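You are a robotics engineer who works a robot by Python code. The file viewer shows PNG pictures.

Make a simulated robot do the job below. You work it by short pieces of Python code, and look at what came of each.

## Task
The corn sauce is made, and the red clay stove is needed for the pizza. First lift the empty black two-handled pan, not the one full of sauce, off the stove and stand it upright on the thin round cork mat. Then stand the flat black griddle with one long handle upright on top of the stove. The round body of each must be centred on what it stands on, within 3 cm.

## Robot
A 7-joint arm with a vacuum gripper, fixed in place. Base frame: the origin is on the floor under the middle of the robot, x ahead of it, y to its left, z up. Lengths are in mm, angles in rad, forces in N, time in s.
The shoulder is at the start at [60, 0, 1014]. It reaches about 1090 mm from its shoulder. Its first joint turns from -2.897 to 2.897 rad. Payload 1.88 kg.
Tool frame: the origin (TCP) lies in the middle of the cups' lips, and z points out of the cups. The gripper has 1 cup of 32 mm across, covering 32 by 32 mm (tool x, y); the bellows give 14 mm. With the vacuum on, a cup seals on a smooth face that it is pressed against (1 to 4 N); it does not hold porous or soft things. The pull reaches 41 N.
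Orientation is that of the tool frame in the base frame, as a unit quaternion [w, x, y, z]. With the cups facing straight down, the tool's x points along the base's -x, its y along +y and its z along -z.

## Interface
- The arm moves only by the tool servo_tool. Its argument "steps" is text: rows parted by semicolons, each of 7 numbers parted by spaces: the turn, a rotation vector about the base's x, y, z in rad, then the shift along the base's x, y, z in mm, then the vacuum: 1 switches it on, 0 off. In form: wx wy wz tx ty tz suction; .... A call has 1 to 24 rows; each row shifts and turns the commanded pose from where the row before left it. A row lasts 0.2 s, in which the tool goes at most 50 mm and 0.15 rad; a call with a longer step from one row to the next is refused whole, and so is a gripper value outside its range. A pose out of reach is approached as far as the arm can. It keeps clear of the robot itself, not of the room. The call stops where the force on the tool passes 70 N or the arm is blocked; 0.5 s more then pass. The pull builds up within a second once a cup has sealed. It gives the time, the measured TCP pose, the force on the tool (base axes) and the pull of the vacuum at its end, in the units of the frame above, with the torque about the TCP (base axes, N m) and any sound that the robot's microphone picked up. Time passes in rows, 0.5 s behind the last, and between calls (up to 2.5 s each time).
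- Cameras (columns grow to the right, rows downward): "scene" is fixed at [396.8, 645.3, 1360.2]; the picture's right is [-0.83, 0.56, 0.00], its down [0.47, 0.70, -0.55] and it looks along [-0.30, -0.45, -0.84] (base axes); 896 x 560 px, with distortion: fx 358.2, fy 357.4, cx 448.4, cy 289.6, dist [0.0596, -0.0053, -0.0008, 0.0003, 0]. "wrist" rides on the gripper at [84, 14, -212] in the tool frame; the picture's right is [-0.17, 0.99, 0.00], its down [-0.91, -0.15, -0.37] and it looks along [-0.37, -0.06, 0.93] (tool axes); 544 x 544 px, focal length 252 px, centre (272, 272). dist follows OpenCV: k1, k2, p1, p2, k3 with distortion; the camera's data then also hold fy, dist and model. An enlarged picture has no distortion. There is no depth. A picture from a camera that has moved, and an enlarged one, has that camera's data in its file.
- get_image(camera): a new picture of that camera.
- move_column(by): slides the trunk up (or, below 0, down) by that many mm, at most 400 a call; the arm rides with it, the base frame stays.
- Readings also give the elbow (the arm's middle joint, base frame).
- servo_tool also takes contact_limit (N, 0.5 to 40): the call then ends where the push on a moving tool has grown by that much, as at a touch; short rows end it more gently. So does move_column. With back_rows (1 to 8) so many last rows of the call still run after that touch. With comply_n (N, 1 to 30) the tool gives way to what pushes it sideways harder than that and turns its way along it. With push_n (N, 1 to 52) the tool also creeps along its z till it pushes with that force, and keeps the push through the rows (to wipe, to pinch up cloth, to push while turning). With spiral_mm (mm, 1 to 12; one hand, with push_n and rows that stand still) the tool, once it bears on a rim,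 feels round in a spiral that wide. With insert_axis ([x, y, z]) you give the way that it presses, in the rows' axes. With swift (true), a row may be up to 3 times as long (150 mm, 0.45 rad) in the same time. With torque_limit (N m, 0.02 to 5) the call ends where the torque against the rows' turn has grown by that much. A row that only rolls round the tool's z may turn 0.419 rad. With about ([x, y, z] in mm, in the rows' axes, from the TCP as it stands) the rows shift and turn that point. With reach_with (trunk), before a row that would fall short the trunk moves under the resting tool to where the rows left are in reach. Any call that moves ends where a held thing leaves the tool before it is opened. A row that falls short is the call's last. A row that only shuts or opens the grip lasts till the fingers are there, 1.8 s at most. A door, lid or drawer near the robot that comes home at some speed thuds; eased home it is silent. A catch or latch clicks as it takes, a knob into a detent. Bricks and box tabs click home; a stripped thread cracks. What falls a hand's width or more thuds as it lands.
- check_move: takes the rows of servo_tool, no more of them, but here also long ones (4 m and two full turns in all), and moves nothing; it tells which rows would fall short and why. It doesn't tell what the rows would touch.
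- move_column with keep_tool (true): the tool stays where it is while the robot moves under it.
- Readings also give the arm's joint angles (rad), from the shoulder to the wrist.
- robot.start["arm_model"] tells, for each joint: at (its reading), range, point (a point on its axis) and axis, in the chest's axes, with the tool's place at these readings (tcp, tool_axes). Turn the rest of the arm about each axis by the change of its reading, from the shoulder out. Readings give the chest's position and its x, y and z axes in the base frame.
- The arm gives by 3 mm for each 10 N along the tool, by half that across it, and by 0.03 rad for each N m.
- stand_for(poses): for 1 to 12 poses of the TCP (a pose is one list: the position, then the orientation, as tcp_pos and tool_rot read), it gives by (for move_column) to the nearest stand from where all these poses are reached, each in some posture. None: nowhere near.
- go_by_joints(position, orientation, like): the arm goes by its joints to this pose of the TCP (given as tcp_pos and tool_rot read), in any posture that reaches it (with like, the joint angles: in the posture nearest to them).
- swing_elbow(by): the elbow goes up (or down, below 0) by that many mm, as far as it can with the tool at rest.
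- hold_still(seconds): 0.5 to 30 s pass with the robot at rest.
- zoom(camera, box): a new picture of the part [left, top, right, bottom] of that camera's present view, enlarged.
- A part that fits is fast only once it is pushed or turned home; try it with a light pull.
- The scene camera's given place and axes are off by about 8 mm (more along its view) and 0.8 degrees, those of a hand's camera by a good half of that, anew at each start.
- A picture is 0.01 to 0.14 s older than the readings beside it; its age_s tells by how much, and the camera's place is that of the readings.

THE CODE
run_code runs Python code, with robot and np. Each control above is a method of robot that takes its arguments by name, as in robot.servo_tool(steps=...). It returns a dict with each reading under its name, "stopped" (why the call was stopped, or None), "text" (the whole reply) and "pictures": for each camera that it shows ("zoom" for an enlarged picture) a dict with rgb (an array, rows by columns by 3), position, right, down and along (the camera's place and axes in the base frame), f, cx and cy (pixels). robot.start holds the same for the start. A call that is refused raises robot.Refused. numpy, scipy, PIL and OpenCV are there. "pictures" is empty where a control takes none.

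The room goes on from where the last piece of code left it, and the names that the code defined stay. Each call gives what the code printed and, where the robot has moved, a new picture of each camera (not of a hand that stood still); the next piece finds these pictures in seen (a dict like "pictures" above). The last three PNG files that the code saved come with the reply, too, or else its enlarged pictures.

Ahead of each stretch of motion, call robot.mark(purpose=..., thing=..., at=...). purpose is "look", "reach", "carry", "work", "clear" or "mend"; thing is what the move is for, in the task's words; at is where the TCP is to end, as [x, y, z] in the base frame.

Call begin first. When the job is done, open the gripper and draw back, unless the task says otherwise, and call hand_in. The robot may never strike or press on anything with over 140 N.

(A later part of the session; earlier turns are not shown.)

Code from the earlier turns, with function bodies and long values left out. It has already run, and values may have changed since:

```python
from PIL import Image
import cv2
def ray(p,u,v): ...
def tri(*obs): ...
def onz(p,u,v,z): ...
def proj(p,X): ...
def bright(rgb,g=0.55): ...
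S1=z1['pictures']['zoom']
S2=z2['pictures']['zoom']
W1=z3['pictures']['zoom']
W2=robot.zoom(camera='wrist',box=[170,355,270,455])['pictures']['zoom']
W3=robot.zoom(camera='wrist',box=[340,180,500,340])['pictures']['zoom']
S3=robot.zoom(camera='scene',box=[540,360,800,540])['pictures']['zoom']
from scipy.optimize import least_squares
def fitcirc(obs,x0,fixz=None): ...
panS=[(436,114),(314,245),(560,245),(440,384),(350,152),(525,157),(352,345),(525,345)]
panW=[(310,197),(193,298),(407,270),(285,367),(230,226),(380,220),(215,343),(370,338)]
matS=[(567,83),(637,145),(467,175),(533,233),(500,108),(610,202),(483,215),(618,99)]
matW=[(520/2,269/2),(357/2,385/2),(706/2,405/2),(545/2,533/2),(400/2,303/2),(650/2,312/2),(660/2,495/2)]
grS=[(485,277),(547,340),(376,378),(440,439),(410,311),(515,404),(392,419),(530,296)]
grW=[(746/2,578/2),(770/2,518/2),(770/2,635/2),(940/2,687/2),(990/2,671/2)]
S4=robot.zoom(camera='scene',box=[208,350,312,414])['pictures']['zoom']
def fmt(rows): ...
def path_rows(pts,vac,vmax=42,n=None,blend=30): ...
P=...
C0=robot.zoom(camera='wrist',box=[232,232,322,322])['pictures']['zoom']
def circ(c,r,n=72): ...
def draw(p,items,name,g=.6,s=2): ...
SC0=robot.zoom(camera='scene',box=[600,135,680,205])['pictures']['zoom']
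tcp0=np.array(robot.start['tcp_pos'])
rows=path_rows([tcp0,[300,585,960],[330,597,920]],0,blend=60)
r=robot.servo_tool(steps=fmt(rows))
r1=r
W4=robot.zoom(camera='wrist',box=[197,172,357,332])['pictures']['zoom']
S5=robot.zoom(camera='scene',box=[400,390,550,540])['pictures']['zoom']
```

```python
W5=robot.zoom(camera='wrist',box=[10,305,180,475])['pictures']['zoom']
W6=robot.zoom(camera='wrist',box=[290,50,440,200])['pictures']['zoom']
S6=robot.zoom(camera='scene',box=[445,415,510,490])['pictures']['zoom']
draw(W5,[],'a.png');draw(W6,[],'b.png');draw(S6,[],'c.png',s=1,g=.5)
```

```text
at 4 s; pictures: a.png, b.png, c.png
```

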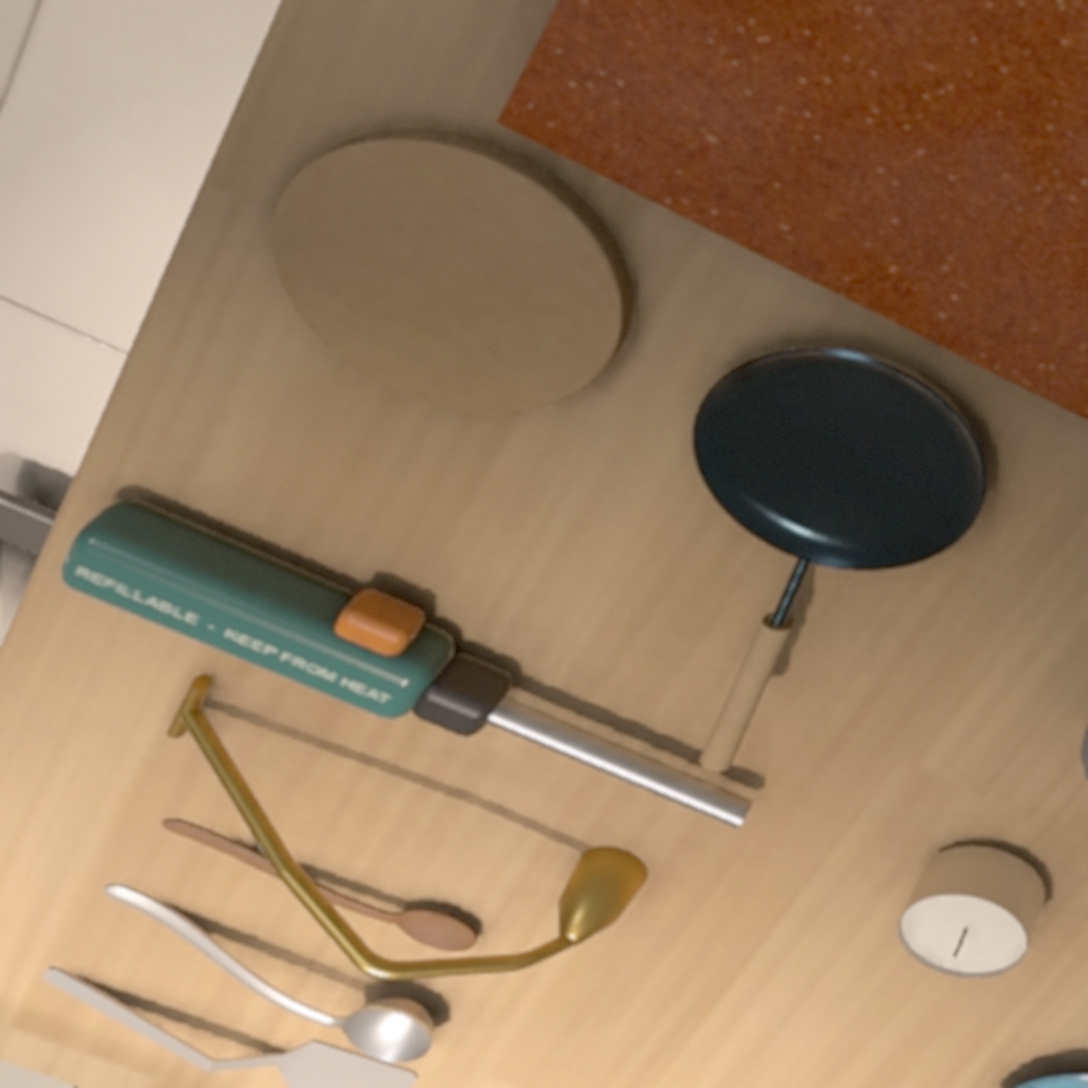

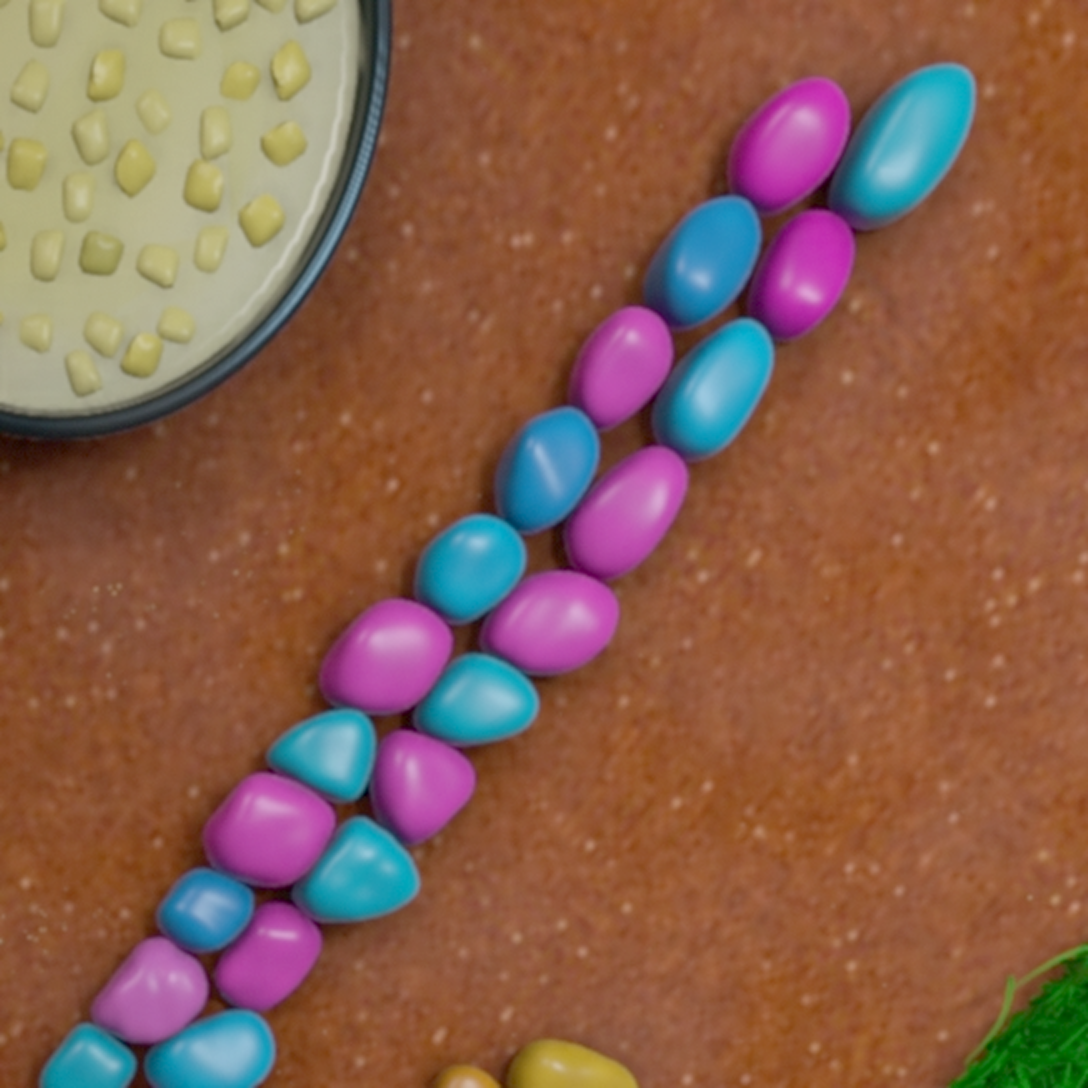

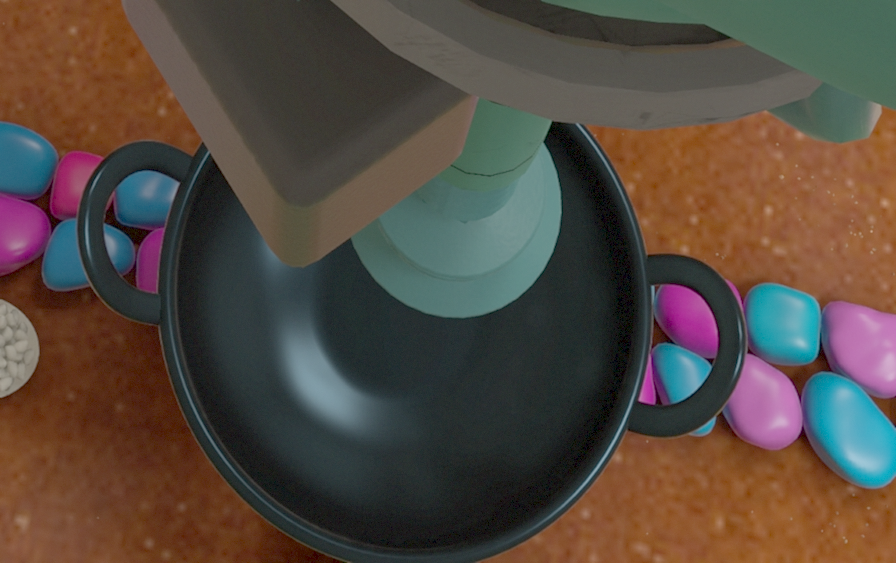

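```python
from scipy.spatial.transform import Rotation as Rot
def is_scene(p): return np.linalg.norm(p['position']-np.array([396.8,645.3,1360.2]))<1
def corr(p,x):
    e=x[:6] if is_scene(p) else x[6:12]
    R=np.stack([p['right'],p['down'],p['along']],1)
    R2=R@Rot.from_rotvec(e[3:6]).as_matrix()
    q=dict(p);q['position']=p['position']+R@e[:3];q['right'],q['down'],q['along']=R2.T
    return q
h=lambda *a:[(u/2,v/2) for u,v in a]
tcp1=np.array(r1['tcp_pos'])
points={
'stick1':[(S1,424,88.5),(W1,131.5,159.5),(W4,239/2,410/2)],
'stick2':[(S1,507,102),(W1,183,100),(W4,336/2,252/2)],
'orange':[(S1,701,456),(W1,506,90),(W3,362/2,965/2),(S3,64,478),(W4,1072/2,218/2)],
'bowl':[(S1,220,270),(W1,181,341),(W4,412/2,853/2)],
'cornerR':[(S3,478,96),(W3,326/2,92/2)],
'cornerL':[(S2,671,163),(W2,659/2,267/2),(W5,499/2,121/2)],
'last':[(S3,389,442),(W3,591/2,591/2),(W6,903/2,146/2)],
'last2':[(S3,364.5,402),(W3,534/2,590/2),(W6,789/2,145/2)],
'blue':[(S3,72,331),(S1,711,278),(W3,236/2,878/2),(W6,205/2,909/2),(W1,405,22)],
'trigger':[(S2,303,154),(W2,369/2,746/2),(W5,380/2,622/2)],
'wood':[(S2,110,72),(W2,44/2,958/2),(W5,165/2,823/2)],
'T1':[(S2,237,81),(W2,138/2,801/2),(W5,206/2,678/2)],
'T2':[(S2,191,72),(W2,92/2,863/2),(W5,173/2,735/2)],
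'wick':[(S2,23,523),(W5,955/2,956/2)],
'gh':[(S2,230,336),(W5,712/2,768/2)],
'gh2':[(S2,336,348),(W5,778/2,623/2)],
'ltip':[(S2,146,363),(W5,745/2,814/2)],
}
panS=[(230+u/2.5,60+v/2.5) for u,v in [(510,137),(206,475),(826,480),(535,808),(300,226),(700,203),(300,706),(720,730),(790,315),(400,155),(400,779),(230,590)]]
panW=[(110+u/3,80+v/3) for u,v in [(600,349),(247,640),(888,575),(520,860),(350,445),(800,412),(750,800),(350,812),(860,680),(470,372),(640,845)]]
panW4=h((560,374),(306,610),(813,610),(400,426),(720,427),(740,778),(345,740),(790,505),(330,512),(660,825))
circles={
'pan':([(S1,panS),(W1,panW),(W4,panW4)],[331,598,880,40]),
'mat':([(S2,matS),(W2,matW),(W5,h((400,139),(273,235),(622,315),(500,413),(320,156),(540,190),(600,255),(580,388)))],[437,276,820,40]),
'gr':([(S4,[(670,82),(824,230),(400,325),(565,485),(500,144),(750,402),(450,440),(780,128),(580,97)]),(W2,grW),(W5,h((820,348),(694,438),(986,480),(865,569),(740,367),(930,383),(750,530),(950,542)))],[506,348,820,36]),
}
known=[(C0,h((555,338),(334,540),(774,540),(400,394),(710,395),(352,625),(758,620)),tcp0),
(W4,h((552,596),(425,712),(676,712),(462,630),(640,630)),tcp1),
(SC0,[(280,307),(514,348),(422,403),(340,381),(490,387),(298,272)],tcp0),
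(S6,[(456,317),(562,205),(355,247),(390,294),(530,287),(548,152)],tcp1)]
def solve():
    names=list(points);cn=list(circles)
    x0=np.r_[np.zeros(12),16,np.concatenate([tri(*points[n])[0] for n in names]),np.concatenate([circles[n][1] for n in cn])]
    def res(x):
        r=list(x[:6]/np.array([5,5,8,.009,.009,.009]))+list(x[6:12]/np.array([3.5,3.5,5,.006,.006,.006]))+[(x[12]-16)/.2]
        cache={}
        def C(p):
            if id(p) not in cache: cache[id(p)]=corr(p,x)
            return cache[id(p)]
        i=13
        for n in names:
            X=x[i:i+3];i+=3
            for p,u,v in points[n]: r+=list((proj(C(p),X)-[u,v])/p['f']/0.0015)
        def cr(p,pts,c,rad):
            q=C(p);D=np.linalg.norm(q['position']-c)
            return [(np.linalg.norm(onz(q,u,v,c[2])[:2]-c[:2])-rad)/D/0.0015 for u,v in pts]
        for n in cn:
            c=x[i:i+4];i+=4
            for p,pts in circles[n][0]: r+=cr(p,pts,c[:3],c[3])
        for p,pts,c in known: r+=cr(p,pts,c,x[12])
        return np.array(r)
    s=least_squares(res,x0,x_scale='jac');x=s.x
    sd=np.sqrt(np.diag(np.linalg.inv(s.jac.T@s.jac)))
    print('rms',np.sqrt(np.mean(s.fun**2)),'cams',x[:13].round(4))
    i=13
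    for n in names: print(n,x[i:i+3].round(1));i+=3
    for n in cn: print(n,x[i:i+4].round(1),sd[i:i+4].round(1));i+=4
    return x[:12]
np.set_printoptions(suppress=True)
E=solve()
```

```text
rms 0.7814456606890489 cams [ -5.412   -0.348  -10.1063   0.0026  -0.0061   0.0003  -3.5996  -5.1571
   1.4405  -0.004   -0.0035   0.0058  16.4137]
stick1 [304.2 543.8 821.5]
stick2 [279.9 566.7 820.1]
orange [296.2 694.8 822.3]
bowl [400.9 556.4 820.6]
cornerR [ 22.  685.8 819.4]
cornerL [401.4 303.7 817.5]
last [176.6 759.1 823.6]
last2 [173.7 743.7 823.5]
blue [256.9 655.5 822.8]
trigger [551.8 191.2 808.4]
wood [624.9  79.  800.8]
T1 [570.6 122.4 801. ]
T2 [588.2 104.8 803.3]
wick [693.8 310.6 821. ]
gh [599.4 278.8 827.2]
gh2 [566.3 302.4 812.7]
ltip [641.4 259.5 808.3]
pan [337.9 596.2 868.2  41.1] [0.3 0.3 0.7 0.1]
mat [448.9 259.2 806.1  41.7] [1.  0.8 1.6 0.2]
gr [521.6 333.7 805.5  37.6] [1.  0.7 1.5 0.2]
at 4 s; pictures: none, as the robot has not moved
```

```python
pan=np.array([337.9,596.2])
robot.mark(purpose='reach',thing='empty black two-handled pan',at=[337.9,596.2,846])
r=robot.servo_tool(steps=fmt(path_rows([tcp1,[*pan,885],[*pan,866]],0,n=4,blend=15)));print(r['tcp_pos'],r['contact_force'])
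d=pan-np.array(r['tcp_pos'][:2])
rows=[[0,0,0,d[0],d[1],-4,0]]+[[0,0,0,0,0,-2.5,0]]*14
r=robot.servo_tool(steps=fmt(rows),contact_limit=2.5);print(r['text'])
W7=robot.zoom(camera='wrist',box=[197,197,357,357])['pictures']['zoom']
draw(W7,[],'a.png')
```

```text
[337.7, 595.8, 865.2] [-0.9, 0.1, -0.1]
time_s: 7.2
tcp_pos: [337.1, 597.6, 847.1]
tool_rot: [0.001, 0.0, 1.0, -0.001]
contact_force: [0.2, 1.6, 1.2]
ft_torque: [0.01, 0.05, 0.01]
pull: 0.1
joint angles: [-1.134, 0.63, 0.222, 1.14, -0.384, 1.36, 0.75]
elbow: [183.7, 265.3, 1275.2]
joints allow a turn about the tool's z of: [2.269, -3.665]
trunk travel left (down, up): [-457.0, 133.0]
chest position: [0.8, 1.7, 1012.9]
chest axes: [[1.0, -0.0001, -0.0002], [0.0001, 1.0, -0.0015], [0.0002, 0.0015, 1.0]]
stopped in row 9: the force on the tool changed by as much as was asked; the commanded pose now lies on the row's line, as far along as the tool got
at 7 s; pictures: scene, wrist, a.png
```

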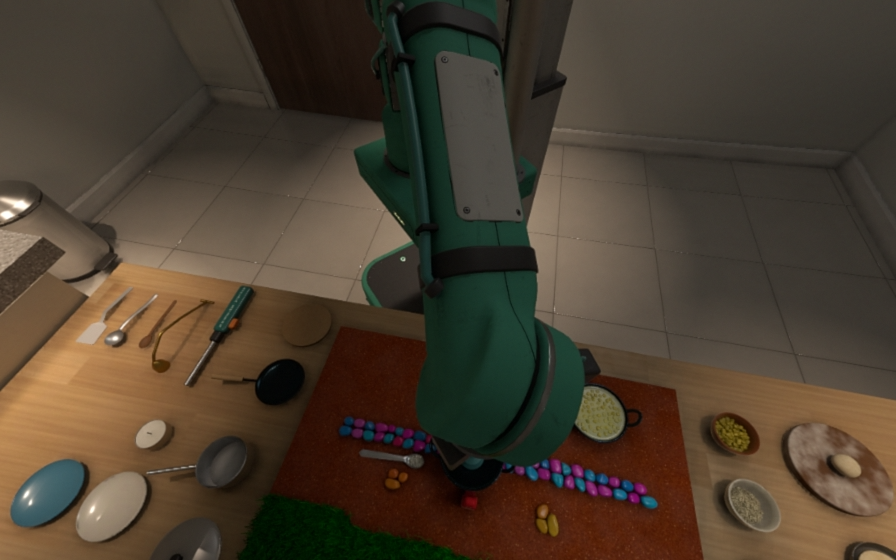

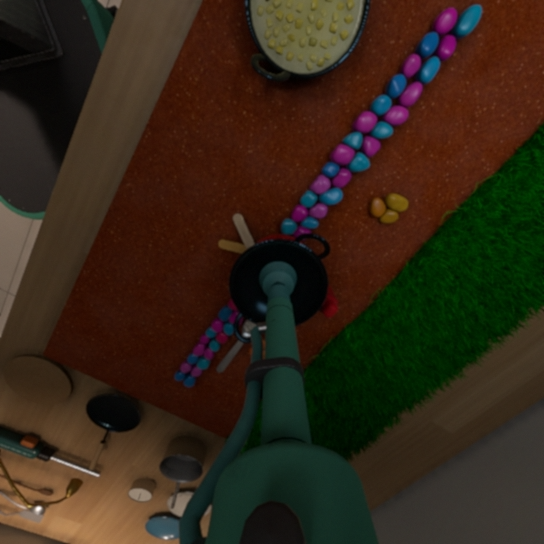

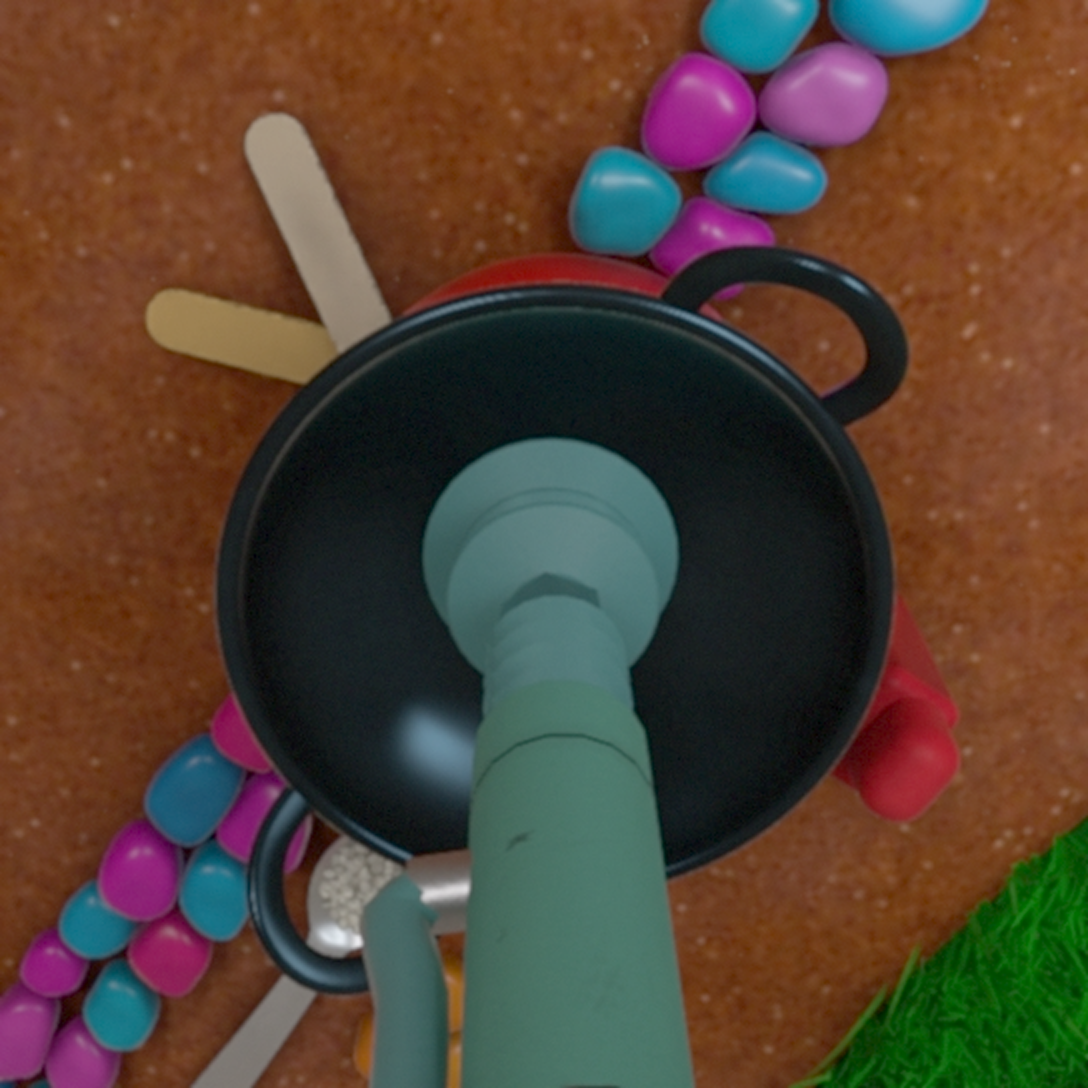

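```python
r=robot.servo_tool(steps=fmt([[0,0,0,0,0,-1,1]]*2+[[0,0,0,0,0,0,1]]*2));print(r['text'])
```

```text
time_s: 8.1
tcp_pos: [338.2, 596.6, 845.4]
tool_rot: [0.0, -0.001, 1.0, -0.001]
contact_force: [1.0, 0.2, 1.1]
mean force: [1.24, 0.21, 1.51]
ft_torque: [0.02, 0.0, -0.01]
pull: 40.9
joint angles: [-1.136, 0.635, 0.222, 1.136, -0.384, 1.36, 0.752]
elbow: [183.9, 267.6, 1270.7]
joints allow a turn about the tool's z of: [2.269, -3.665]
trunk travel left (down, up): [-457.0, 133.0]
chest position: [-0.2, 0.7, 1012.4]
chest axes: [[1.0, -0.0001, 0.0004], [0.0001, 1.0, -0.0005], [-0.0004, 0.0005, 1.0]]
at 8 s; pictures: scene, wrist
```

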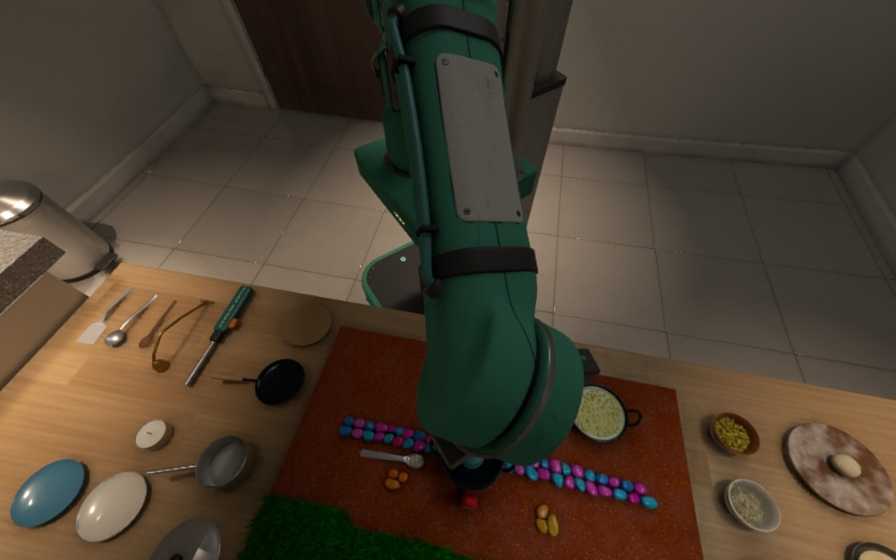

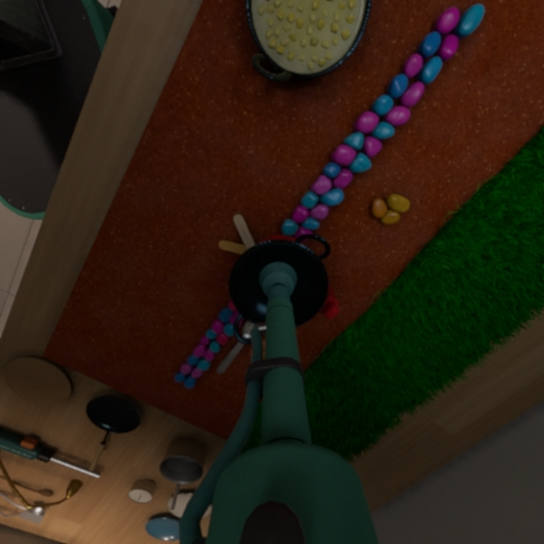

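```python
mat=np.array([448.9,259.2])
robot.mark(purpose='carry',thing='empty black two-handled pan',at=[448.9,259.2,809])
rows=path_rows([r['tcp_pos'],[338,596,915],[*mat,885],[*mat,840]],1,blend=38,vmax=40)
print(len(rows))
r=robot.servo_tool(steps=fmt(rows));print(r['text'])
r2=r
W8=robot.zoom(camera='wrist',box=[197,172,397,372])['pictures']['zoom']
S7=robot.zoom(camera='scene',box=[425,410,515,515])['pictures']['zoom']
S8=robot.zoom(camera='scene',box=[230,280,360,410])['pictures']['zoom']
draw(corr(W8,E),[(circ([*mat,806],41.7),(255,0,0))],'a.png');draw(corr(S7,E),[([*pan,850],(0,255,0))],'b.png',s=1);draw(S8,[],'c.png',s=1)
```

```text
17
time_s: 12.5
tcp_pos: [449.2, 259.4, 839.7]
tool_rot: [0.0, -0.001, 1.0, -0.001]
contact_force: [-0.4, -0.4, -0.5]
ft_torque: [-0.01, 0.01, -0.01]
pull: 40.5
joint angles: [-0.588, 0.091, 0.429, 1.754, -0.272, 1.014, 0.318]
elbow: [185.6, 84.7, 1365.1]
joints allow a turn about the tool's z of: [2.618, -3.316]
trunk travel left (down, up): [-457.0, 133.0]
chest position: [-0.2, 0.6, 1012.4]
chest axes: [[1.0, 0.0, 0.0004], [0.0, 1.0, -0.0004], [-0.0004, 0.0004, 1.0]]
at 13 s; pictures: scene, wrist, a.png, b.png, c.png
```

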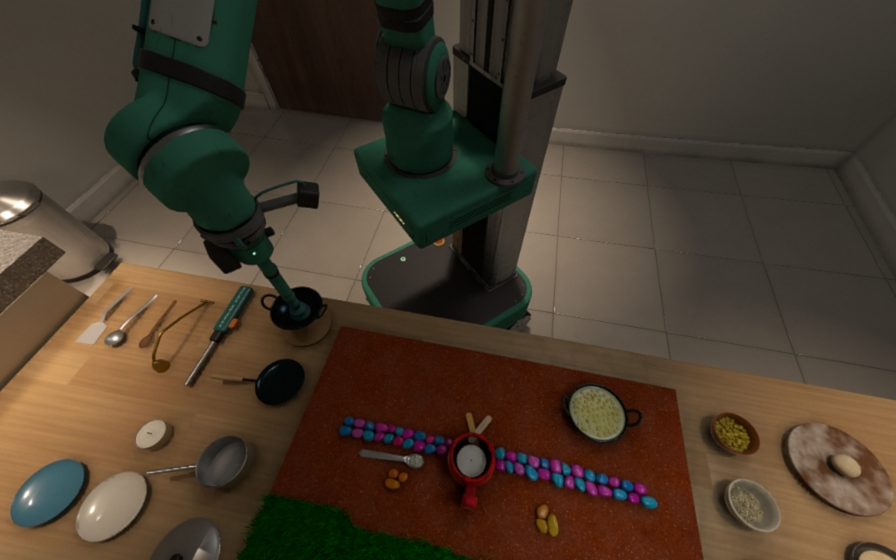

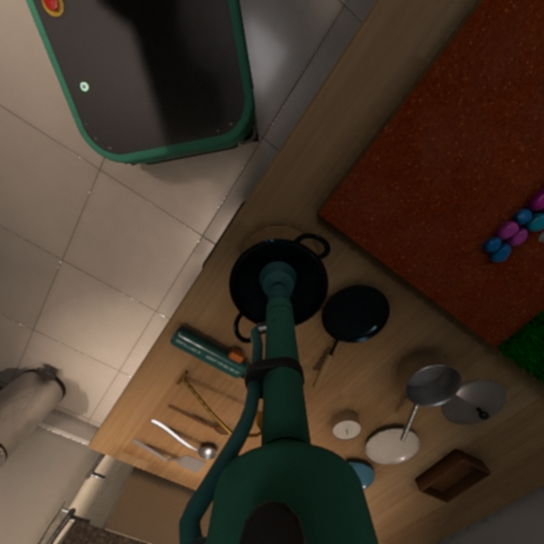

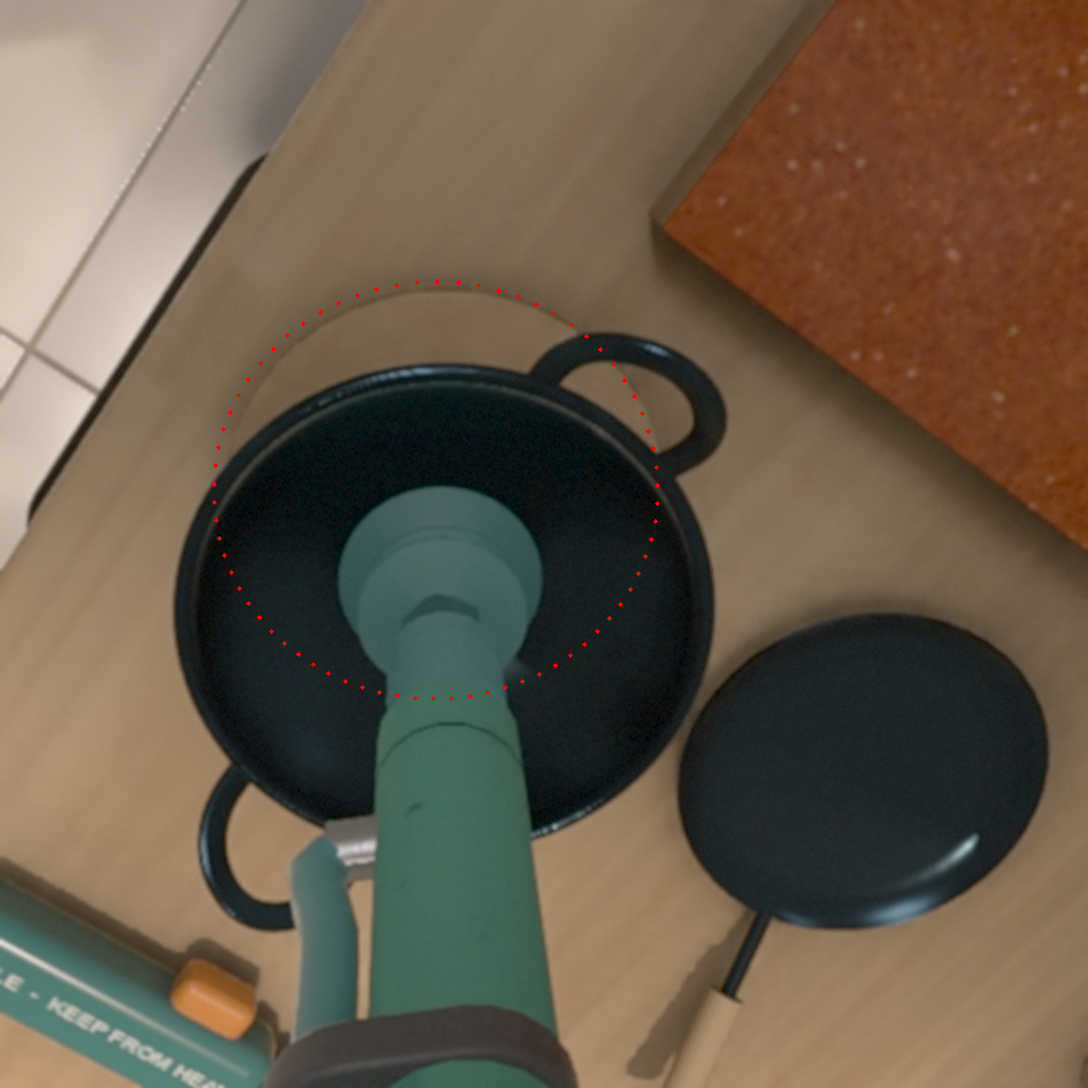

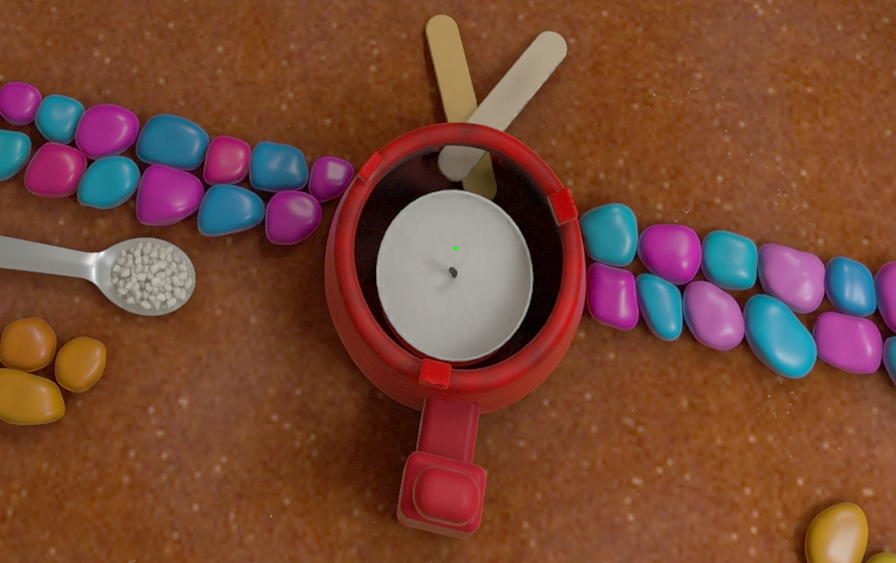

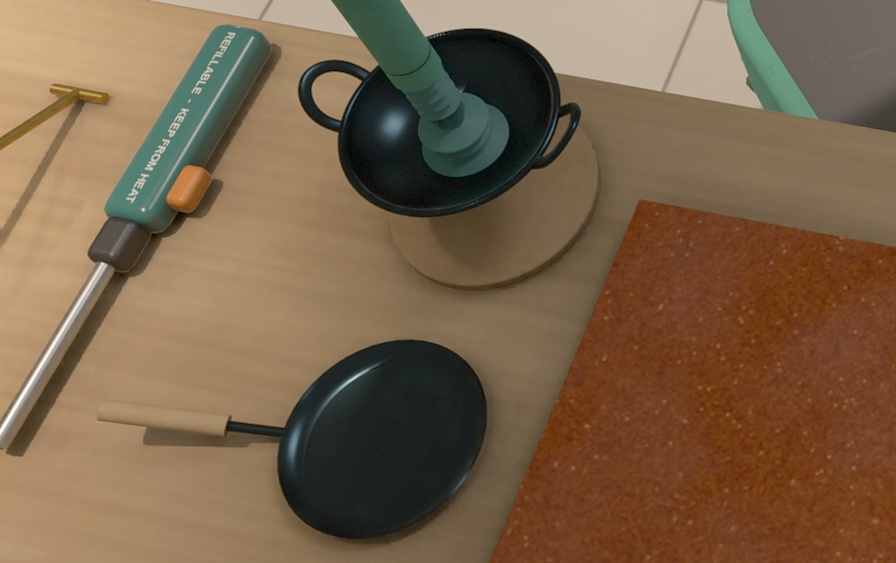

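```python
points['cornerL']+=[(W8,663/2,227/2),(S8,640,200)]
points['trigger']+=[(W8,215/2,998/2)]
points['gh2']+=[(W8,727/2,994/2),(S8,229,426)]
circles['mat']=([(S2,matS),(W2,matW[:3]+matW[4:6]),circles['mat'][0][2],(W8,h((440,291),(300,339),(250,403),(560,326),(645,430))),(S8,[(597,180),(475,286),(391,222),(560,252),(420,270)])],[450,260,804,41])
circles['gr'][0].append((W8,h((890,613),(1048,750),(679,785),(840,928),(740,668),(1000,653),(990,865),(720,885))))
circles['gr'][0].append((S8,[(415,340),(487,412),(278,462),(358,538),(320,380),(450,495)]))
known.append((S8,[(509,130),(452,177),(422,152),(490,163),(495,106)],np.array(r2['tcp_pos'])))
E=solve()
q=corr(S7,E)
for z in (848,852,856,860):
    L=np.array([onz(q,u,v,z) for u,v in [(370,166),(564,205),(434,373)]])
    print(z,L.round(1).tolist(),L.mean(0).round(1),np.linalg.norm(L-L.mean(0),axis=1).round(1))
print('chimney',tri((corr(S1,E),428,424),(corr(W1,E),406,328),(corr(W7,E),912/2,772/2)))
```

```text
rms 0.9253913861512686 cams [ -4.6371  -0.0003 -10.0031   0.0021  -0.0085  -0.0021  -3.5481  -5.6484
   2.1669  -0.0057  -0.0031   0.0024  16.4315]
stick1 [304.5 544.1 821.5]
stick2 [280.2 566.8 820. ]
orange [296.  694.9 821.8]
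bowl [401.  556.9 820.7]
cornerR [ 21.8 685.3 818.8]
cornerL [402.7 304.7 817.9]
last [176.3 758.9 822.3]
last2 [173.5 743.4 822.3]
blue [256.9 655.5 822.3]
trigger [552.3 193.9 810. ]
wood [626.2  81.1 801.9]
T1 [571.9 124.2 801.9]
T2 [589.6 106.7 804.2]
wick [694.5 312.3 821.5]
gh [600.4 280.2 827.6]
gh2 [567.6 303.1 812.3]
ltip [642.4 261.1 808.9]
pan [338.  596.4 868.   41. ] [0.3 0.2 0.7 0.1]
mat [450.6 259.9 805.8  41.4] [0.3 0.3 0.6 0.2]
gr [522.4 335.2 806.2  37.3] [0.3 0.2 0.6 0.1]
848 [[344.4, 569.8, 848.0], [310.0, 603.3, 848.0], [357.3, 615.7, 848.0]] [337.3 596.3 848. ] [27.4 28.1 27.9]
852 [[344.9, 570.4, 852.0], [310.7, 603.6, 852.0], [357.7, 615.9, 852.0]] [337.8 596.7 852. ] [27.2 27.9 27.7]
856 [[345.3, 571.0, 856.0], [311.5, 603.9, 856.0], [358.1, 616.2, 856.0]] [338.3 597.  856. ] [26.9 27.7 27.5]
860 [[345.8, 571.6, 860.0], [312.2, 604.3, 860.0], [358.4, 616.4, 860.0]] [338.8 597.4 860. ] [26.7 27.5 27.3]
chimney (array([369.7, 638.2, 864. ]), [0.6, 0.6, 0.6])
at 13 s; pictures: none, as the robot has not moved
```

```python
mat=np.array([450.7,260.1])
robot.mark(purpose='carry',thing='empty black two-handled pan',at=[450.7,260.1,808])
d=mat-np.array(r['tcp_pos'][:2])
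rows=[[0,0,0,d[0]/2,d[1]/2,-4.8,1]]*2+[[0,0,0,0,0,-4.8,1]]*3+[[0,0,0,0,0,-2.5,1]]*7
r=robot.servo_tool(steps=fmt(rows),contact_limit=3);print(r['text'])
S9=robot.zoom(camera='scene',box=[260,285,350,365])['pictures']['zoom']
draw(S9,[],'a.png',s=1)
```

```text
time_s: 15.3
tcp_pos: [449.9, 260.9, 804.3]
tool_rot: [0.0, -0.001, 1.0, 0.0]
contact_force: [-0.4, 0.1, -0.4]
ft_torque: [-0.04, -0.02, -0.01]
pull: 40.2
joint angles: [-0.588, 0.129, 0.471, 1.749, -0.246, 0.923, 0.346]
elbow: [201.7, 92.0, 1352.0]
joints allow a turn about the tool's z of: [2.618, -3.316]
trunk travel left (down, up): [-457.0, 133.0]
chest position: [-0.3, 0.6, 1012.4]
chest axes: [[1.0, 0.0, 0.0005], [0.0, 1.0, -0.0004], [-0.0005, 0.0004, 1.0]]
stopped in row 12: the force on the tool changed by as much as was asked; the commanded pose now lies on the row's line, as far along as the tool got
at 15 s; pictures: scene, wrist, a.png
```

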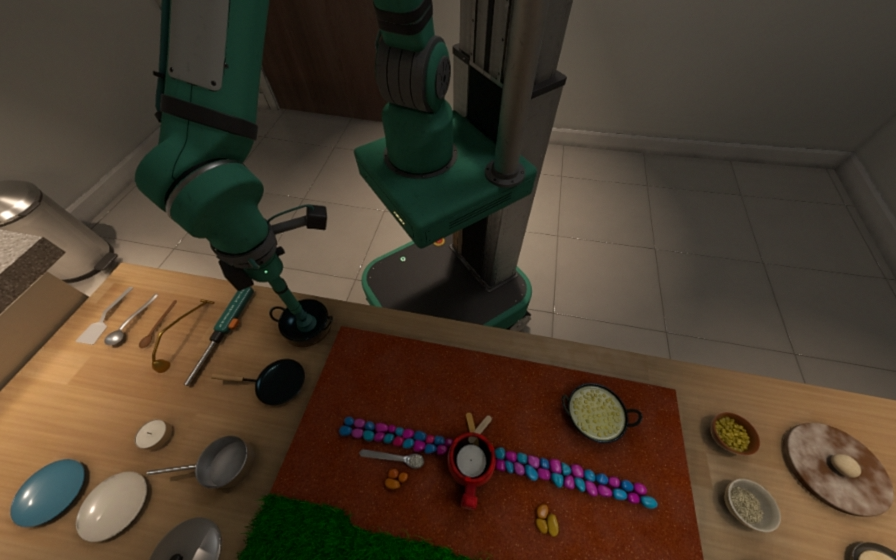

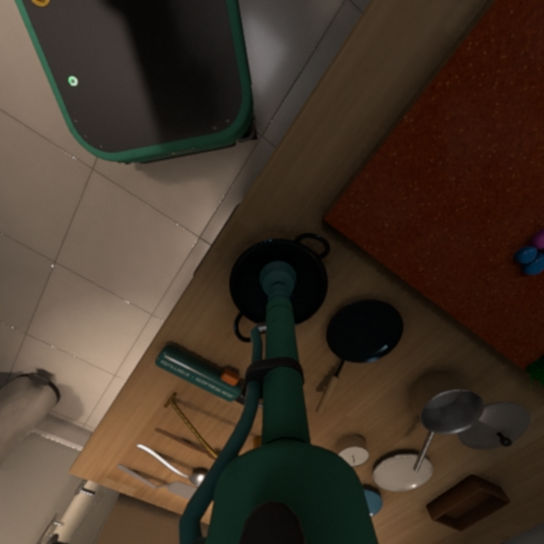

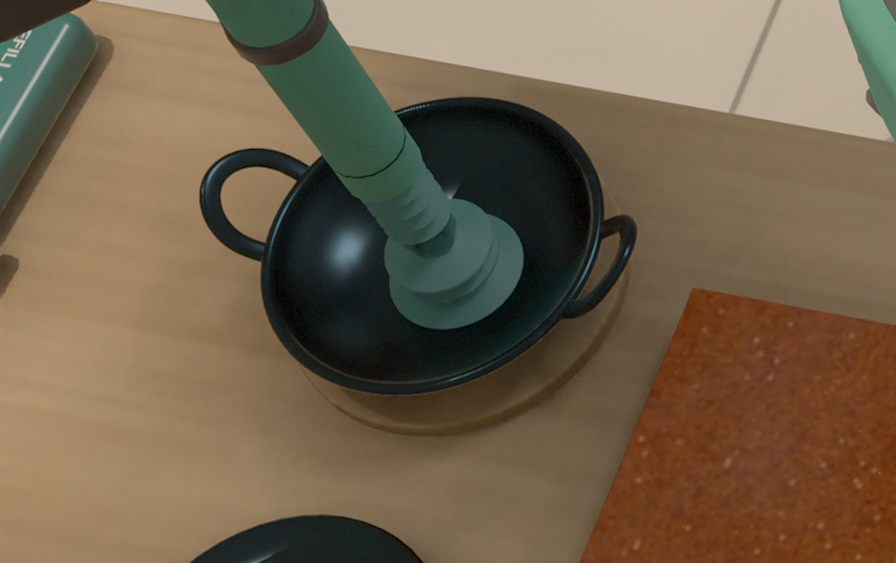

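```python
r=robot.servo_tool(steps=fmt([[0,0,0,0,0,-1,1]]));print(r['tcp_pos'],r['contact_force'])
robot.mark(purpose='clear',thing='empty black two-handled pan',at=[450,261,850])
r=robot.servo_tool(steps=fmt([[0,0,0,0,0,0,0]]*2));print(r['text'])
if r['pull']<2:
    gr=np.array([522.6,335.0])
    robot.mark(purpose='reach',thing='flat black griddle with one long handle',at=[*gr,802])
    p=r['tcp_pos']
    rows=path_rows([p,[p[0],p[1],866],[*gr,860],[*gr,824]],0,blend=30,n=9)
    r=robot.servo_tool(steps=fmt(rows));print(r['text'])
    r3=r
    W9=robot.zoom(camera='wrist',box=[147,147,347,347])['pictures']['zoom']
    S10=robot.zoom(camera='scene',box=[230,285,360,410])['pictures']['zoom']
    draw(corr(W9,E),[(circ([*gr,806.2],37.3),(255,0,0))],'a.png');draw(S10,[],'b.png',s=1)
```

```text
[450.0, 260.8, 804.2] [0.5, -0.5, 3.9]
time_s: 16.9
tcp_pos: [450.6, 261.3, 803.7]
tool_rot: [0.001, -0.001, 1.0, 0.0]
contact_force: [0.8, 0.9, 1.6]
mean force: [0.11, 0.29, 2.18]
ft_torque: [0.0, 0.01, 0.01]
pull: 0.0
joint angles: [-0.588, 0.127, 0.473, 1.752, -0.244, 0.918, 0.347]
elbow: [200.6, 93.6, 1352.1]
joints allow a turn about the tool's z of: [2.618, -3.316]
trunk travel left (down, up): [-457.0, 133.0]
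chest position: [0.0, 0.5, 1014.0]
chest axes: [[1.0, 0.0, -0.0003], [0.0, 1.0, -0.0008], [0.0003, 0.0008, 1.0]]
time_s: 19.7
tcp_pos: [522.9, 335.0, 824.3]
tool_rot: [0.001, -0.001, 1.0, 0.0]
contact_force: [-0.1, -0.4, -0.4]
ft_torque: [0.02, 0.0, 0.01]
pull: 0.1
joint angles: [-0.625, 0.372, 0.365, 1.449, -0.305, 1.119, 0.323]
elbow: [250.4, 137.6, 1319.3]
joints allow a turn about the tool's z of: [2.618, -3.316]
trunk travel left (down, up): [-457.0, 133.0]
chest position: [0.2, 0.7, 1014.0]
chest axes: [[1.0, 0.0, -0.0004], [0.0, 1.0, -0.0009], [0.0004, 0.0009, 1.0]]
at 20 s; pictures: scene, wrist, a.png, b.png
```

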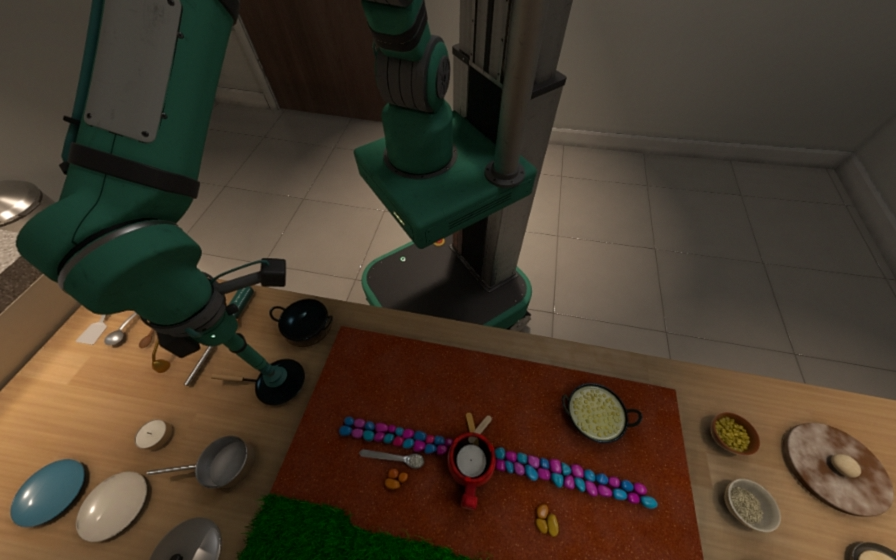

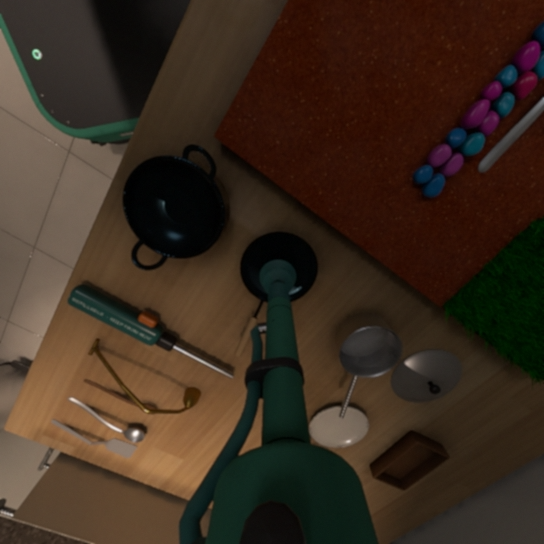

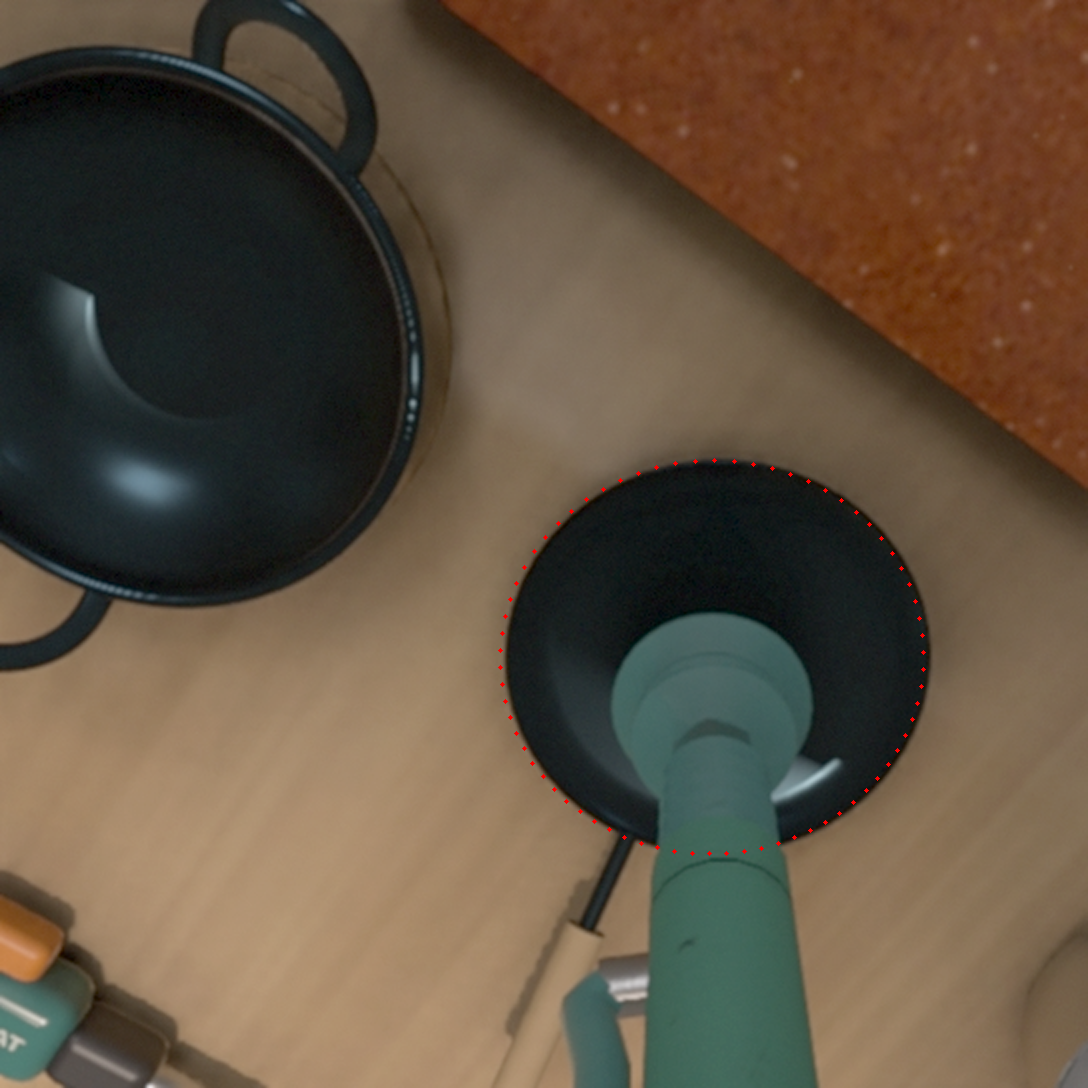

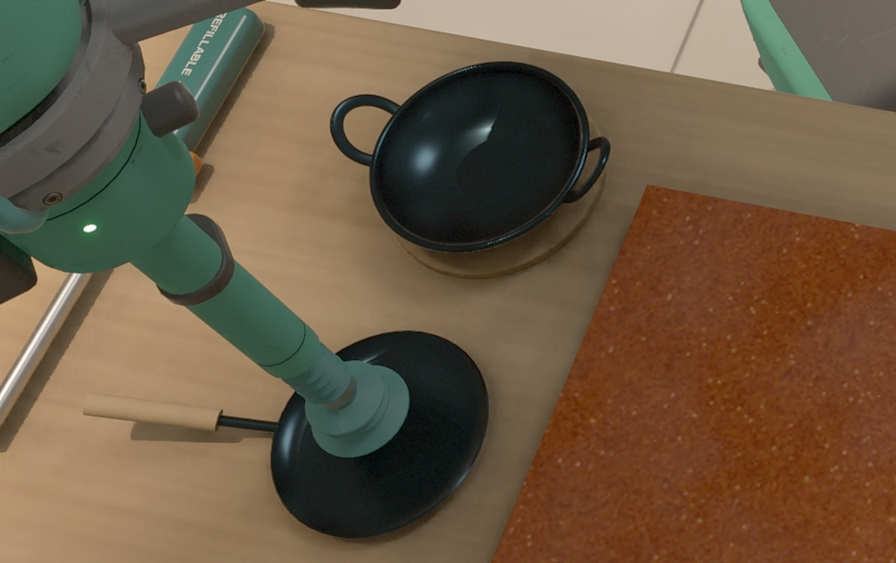

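```python
gr=np.array([522.8,336.0])
robot.mark(purpose='reach',thing='flat black griddle with one long handle',at=[*gr,801])
d=gr-np.array(r['tcp_pos'][:2])
rows=[[0,0,0,d[0]/2,d[1]/2,-4.8,0]]*2+[[0,0,0,0,0,-4.8,0]]+[[0,0,0,0,0,-2.5,0]]*8
r=robot.servo_tool(steps=fmt(rows),contact_limit=2.5);print(r['tcp_pos'],r['contact_force'],r['stopped'])
if r['stopped']:
    r=robot.servo_tool(steps=fmt([[0,0,0,0,0,-1,1]]*2+[[0,0,0,0,0,0,1]]*2));print(r['text'])
W10=robot.zoom(camera='wrist',box=[207,207,357,357])['pictures']['zoom']
draw(corr(W10,E),[(circ([*gr,806.2],37.3),(255,0,0))],'a.png')
```

```text
[521.7, 335.0, 797.2] [0.5, -0.2, 1.8] stopped in row 10: the force on the tool changed by as much as was asked; the commanded pose now lies on the row's line, as far along as the tool got
time_s: 23.9
tcp_pos: [520.3, 335.3, 795.1]
tool_rot: [0.0, -0.001, 1.0, 0.0]
contact_force: [-1.4, -0.9, 3.4]
mean force: [-0.1, -0.04, 1.4]
ft_torque: [-0.02, 0.01, 0.03]
pull: 40.8
joint angles: [-0.628, 0.401, 0.393, 1.445, -0.286, 1.058, 0.346]
elbow: [259.7, 144.2, 1305.9]
joints allow a turn about the tool's z of: [2.618, -3.316]
trunk travel left (down, up): [-457.0, 133.0]
chest position: [-1.9, 0.0, 1013.1]
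chest axes: [[1.0, 0.0, 0.0009], [0.0, 1.0, -0.0002], [-0.0009, 0.0002, 1.0]]
at 24 s; pictures: scene, wrist, a.png
```

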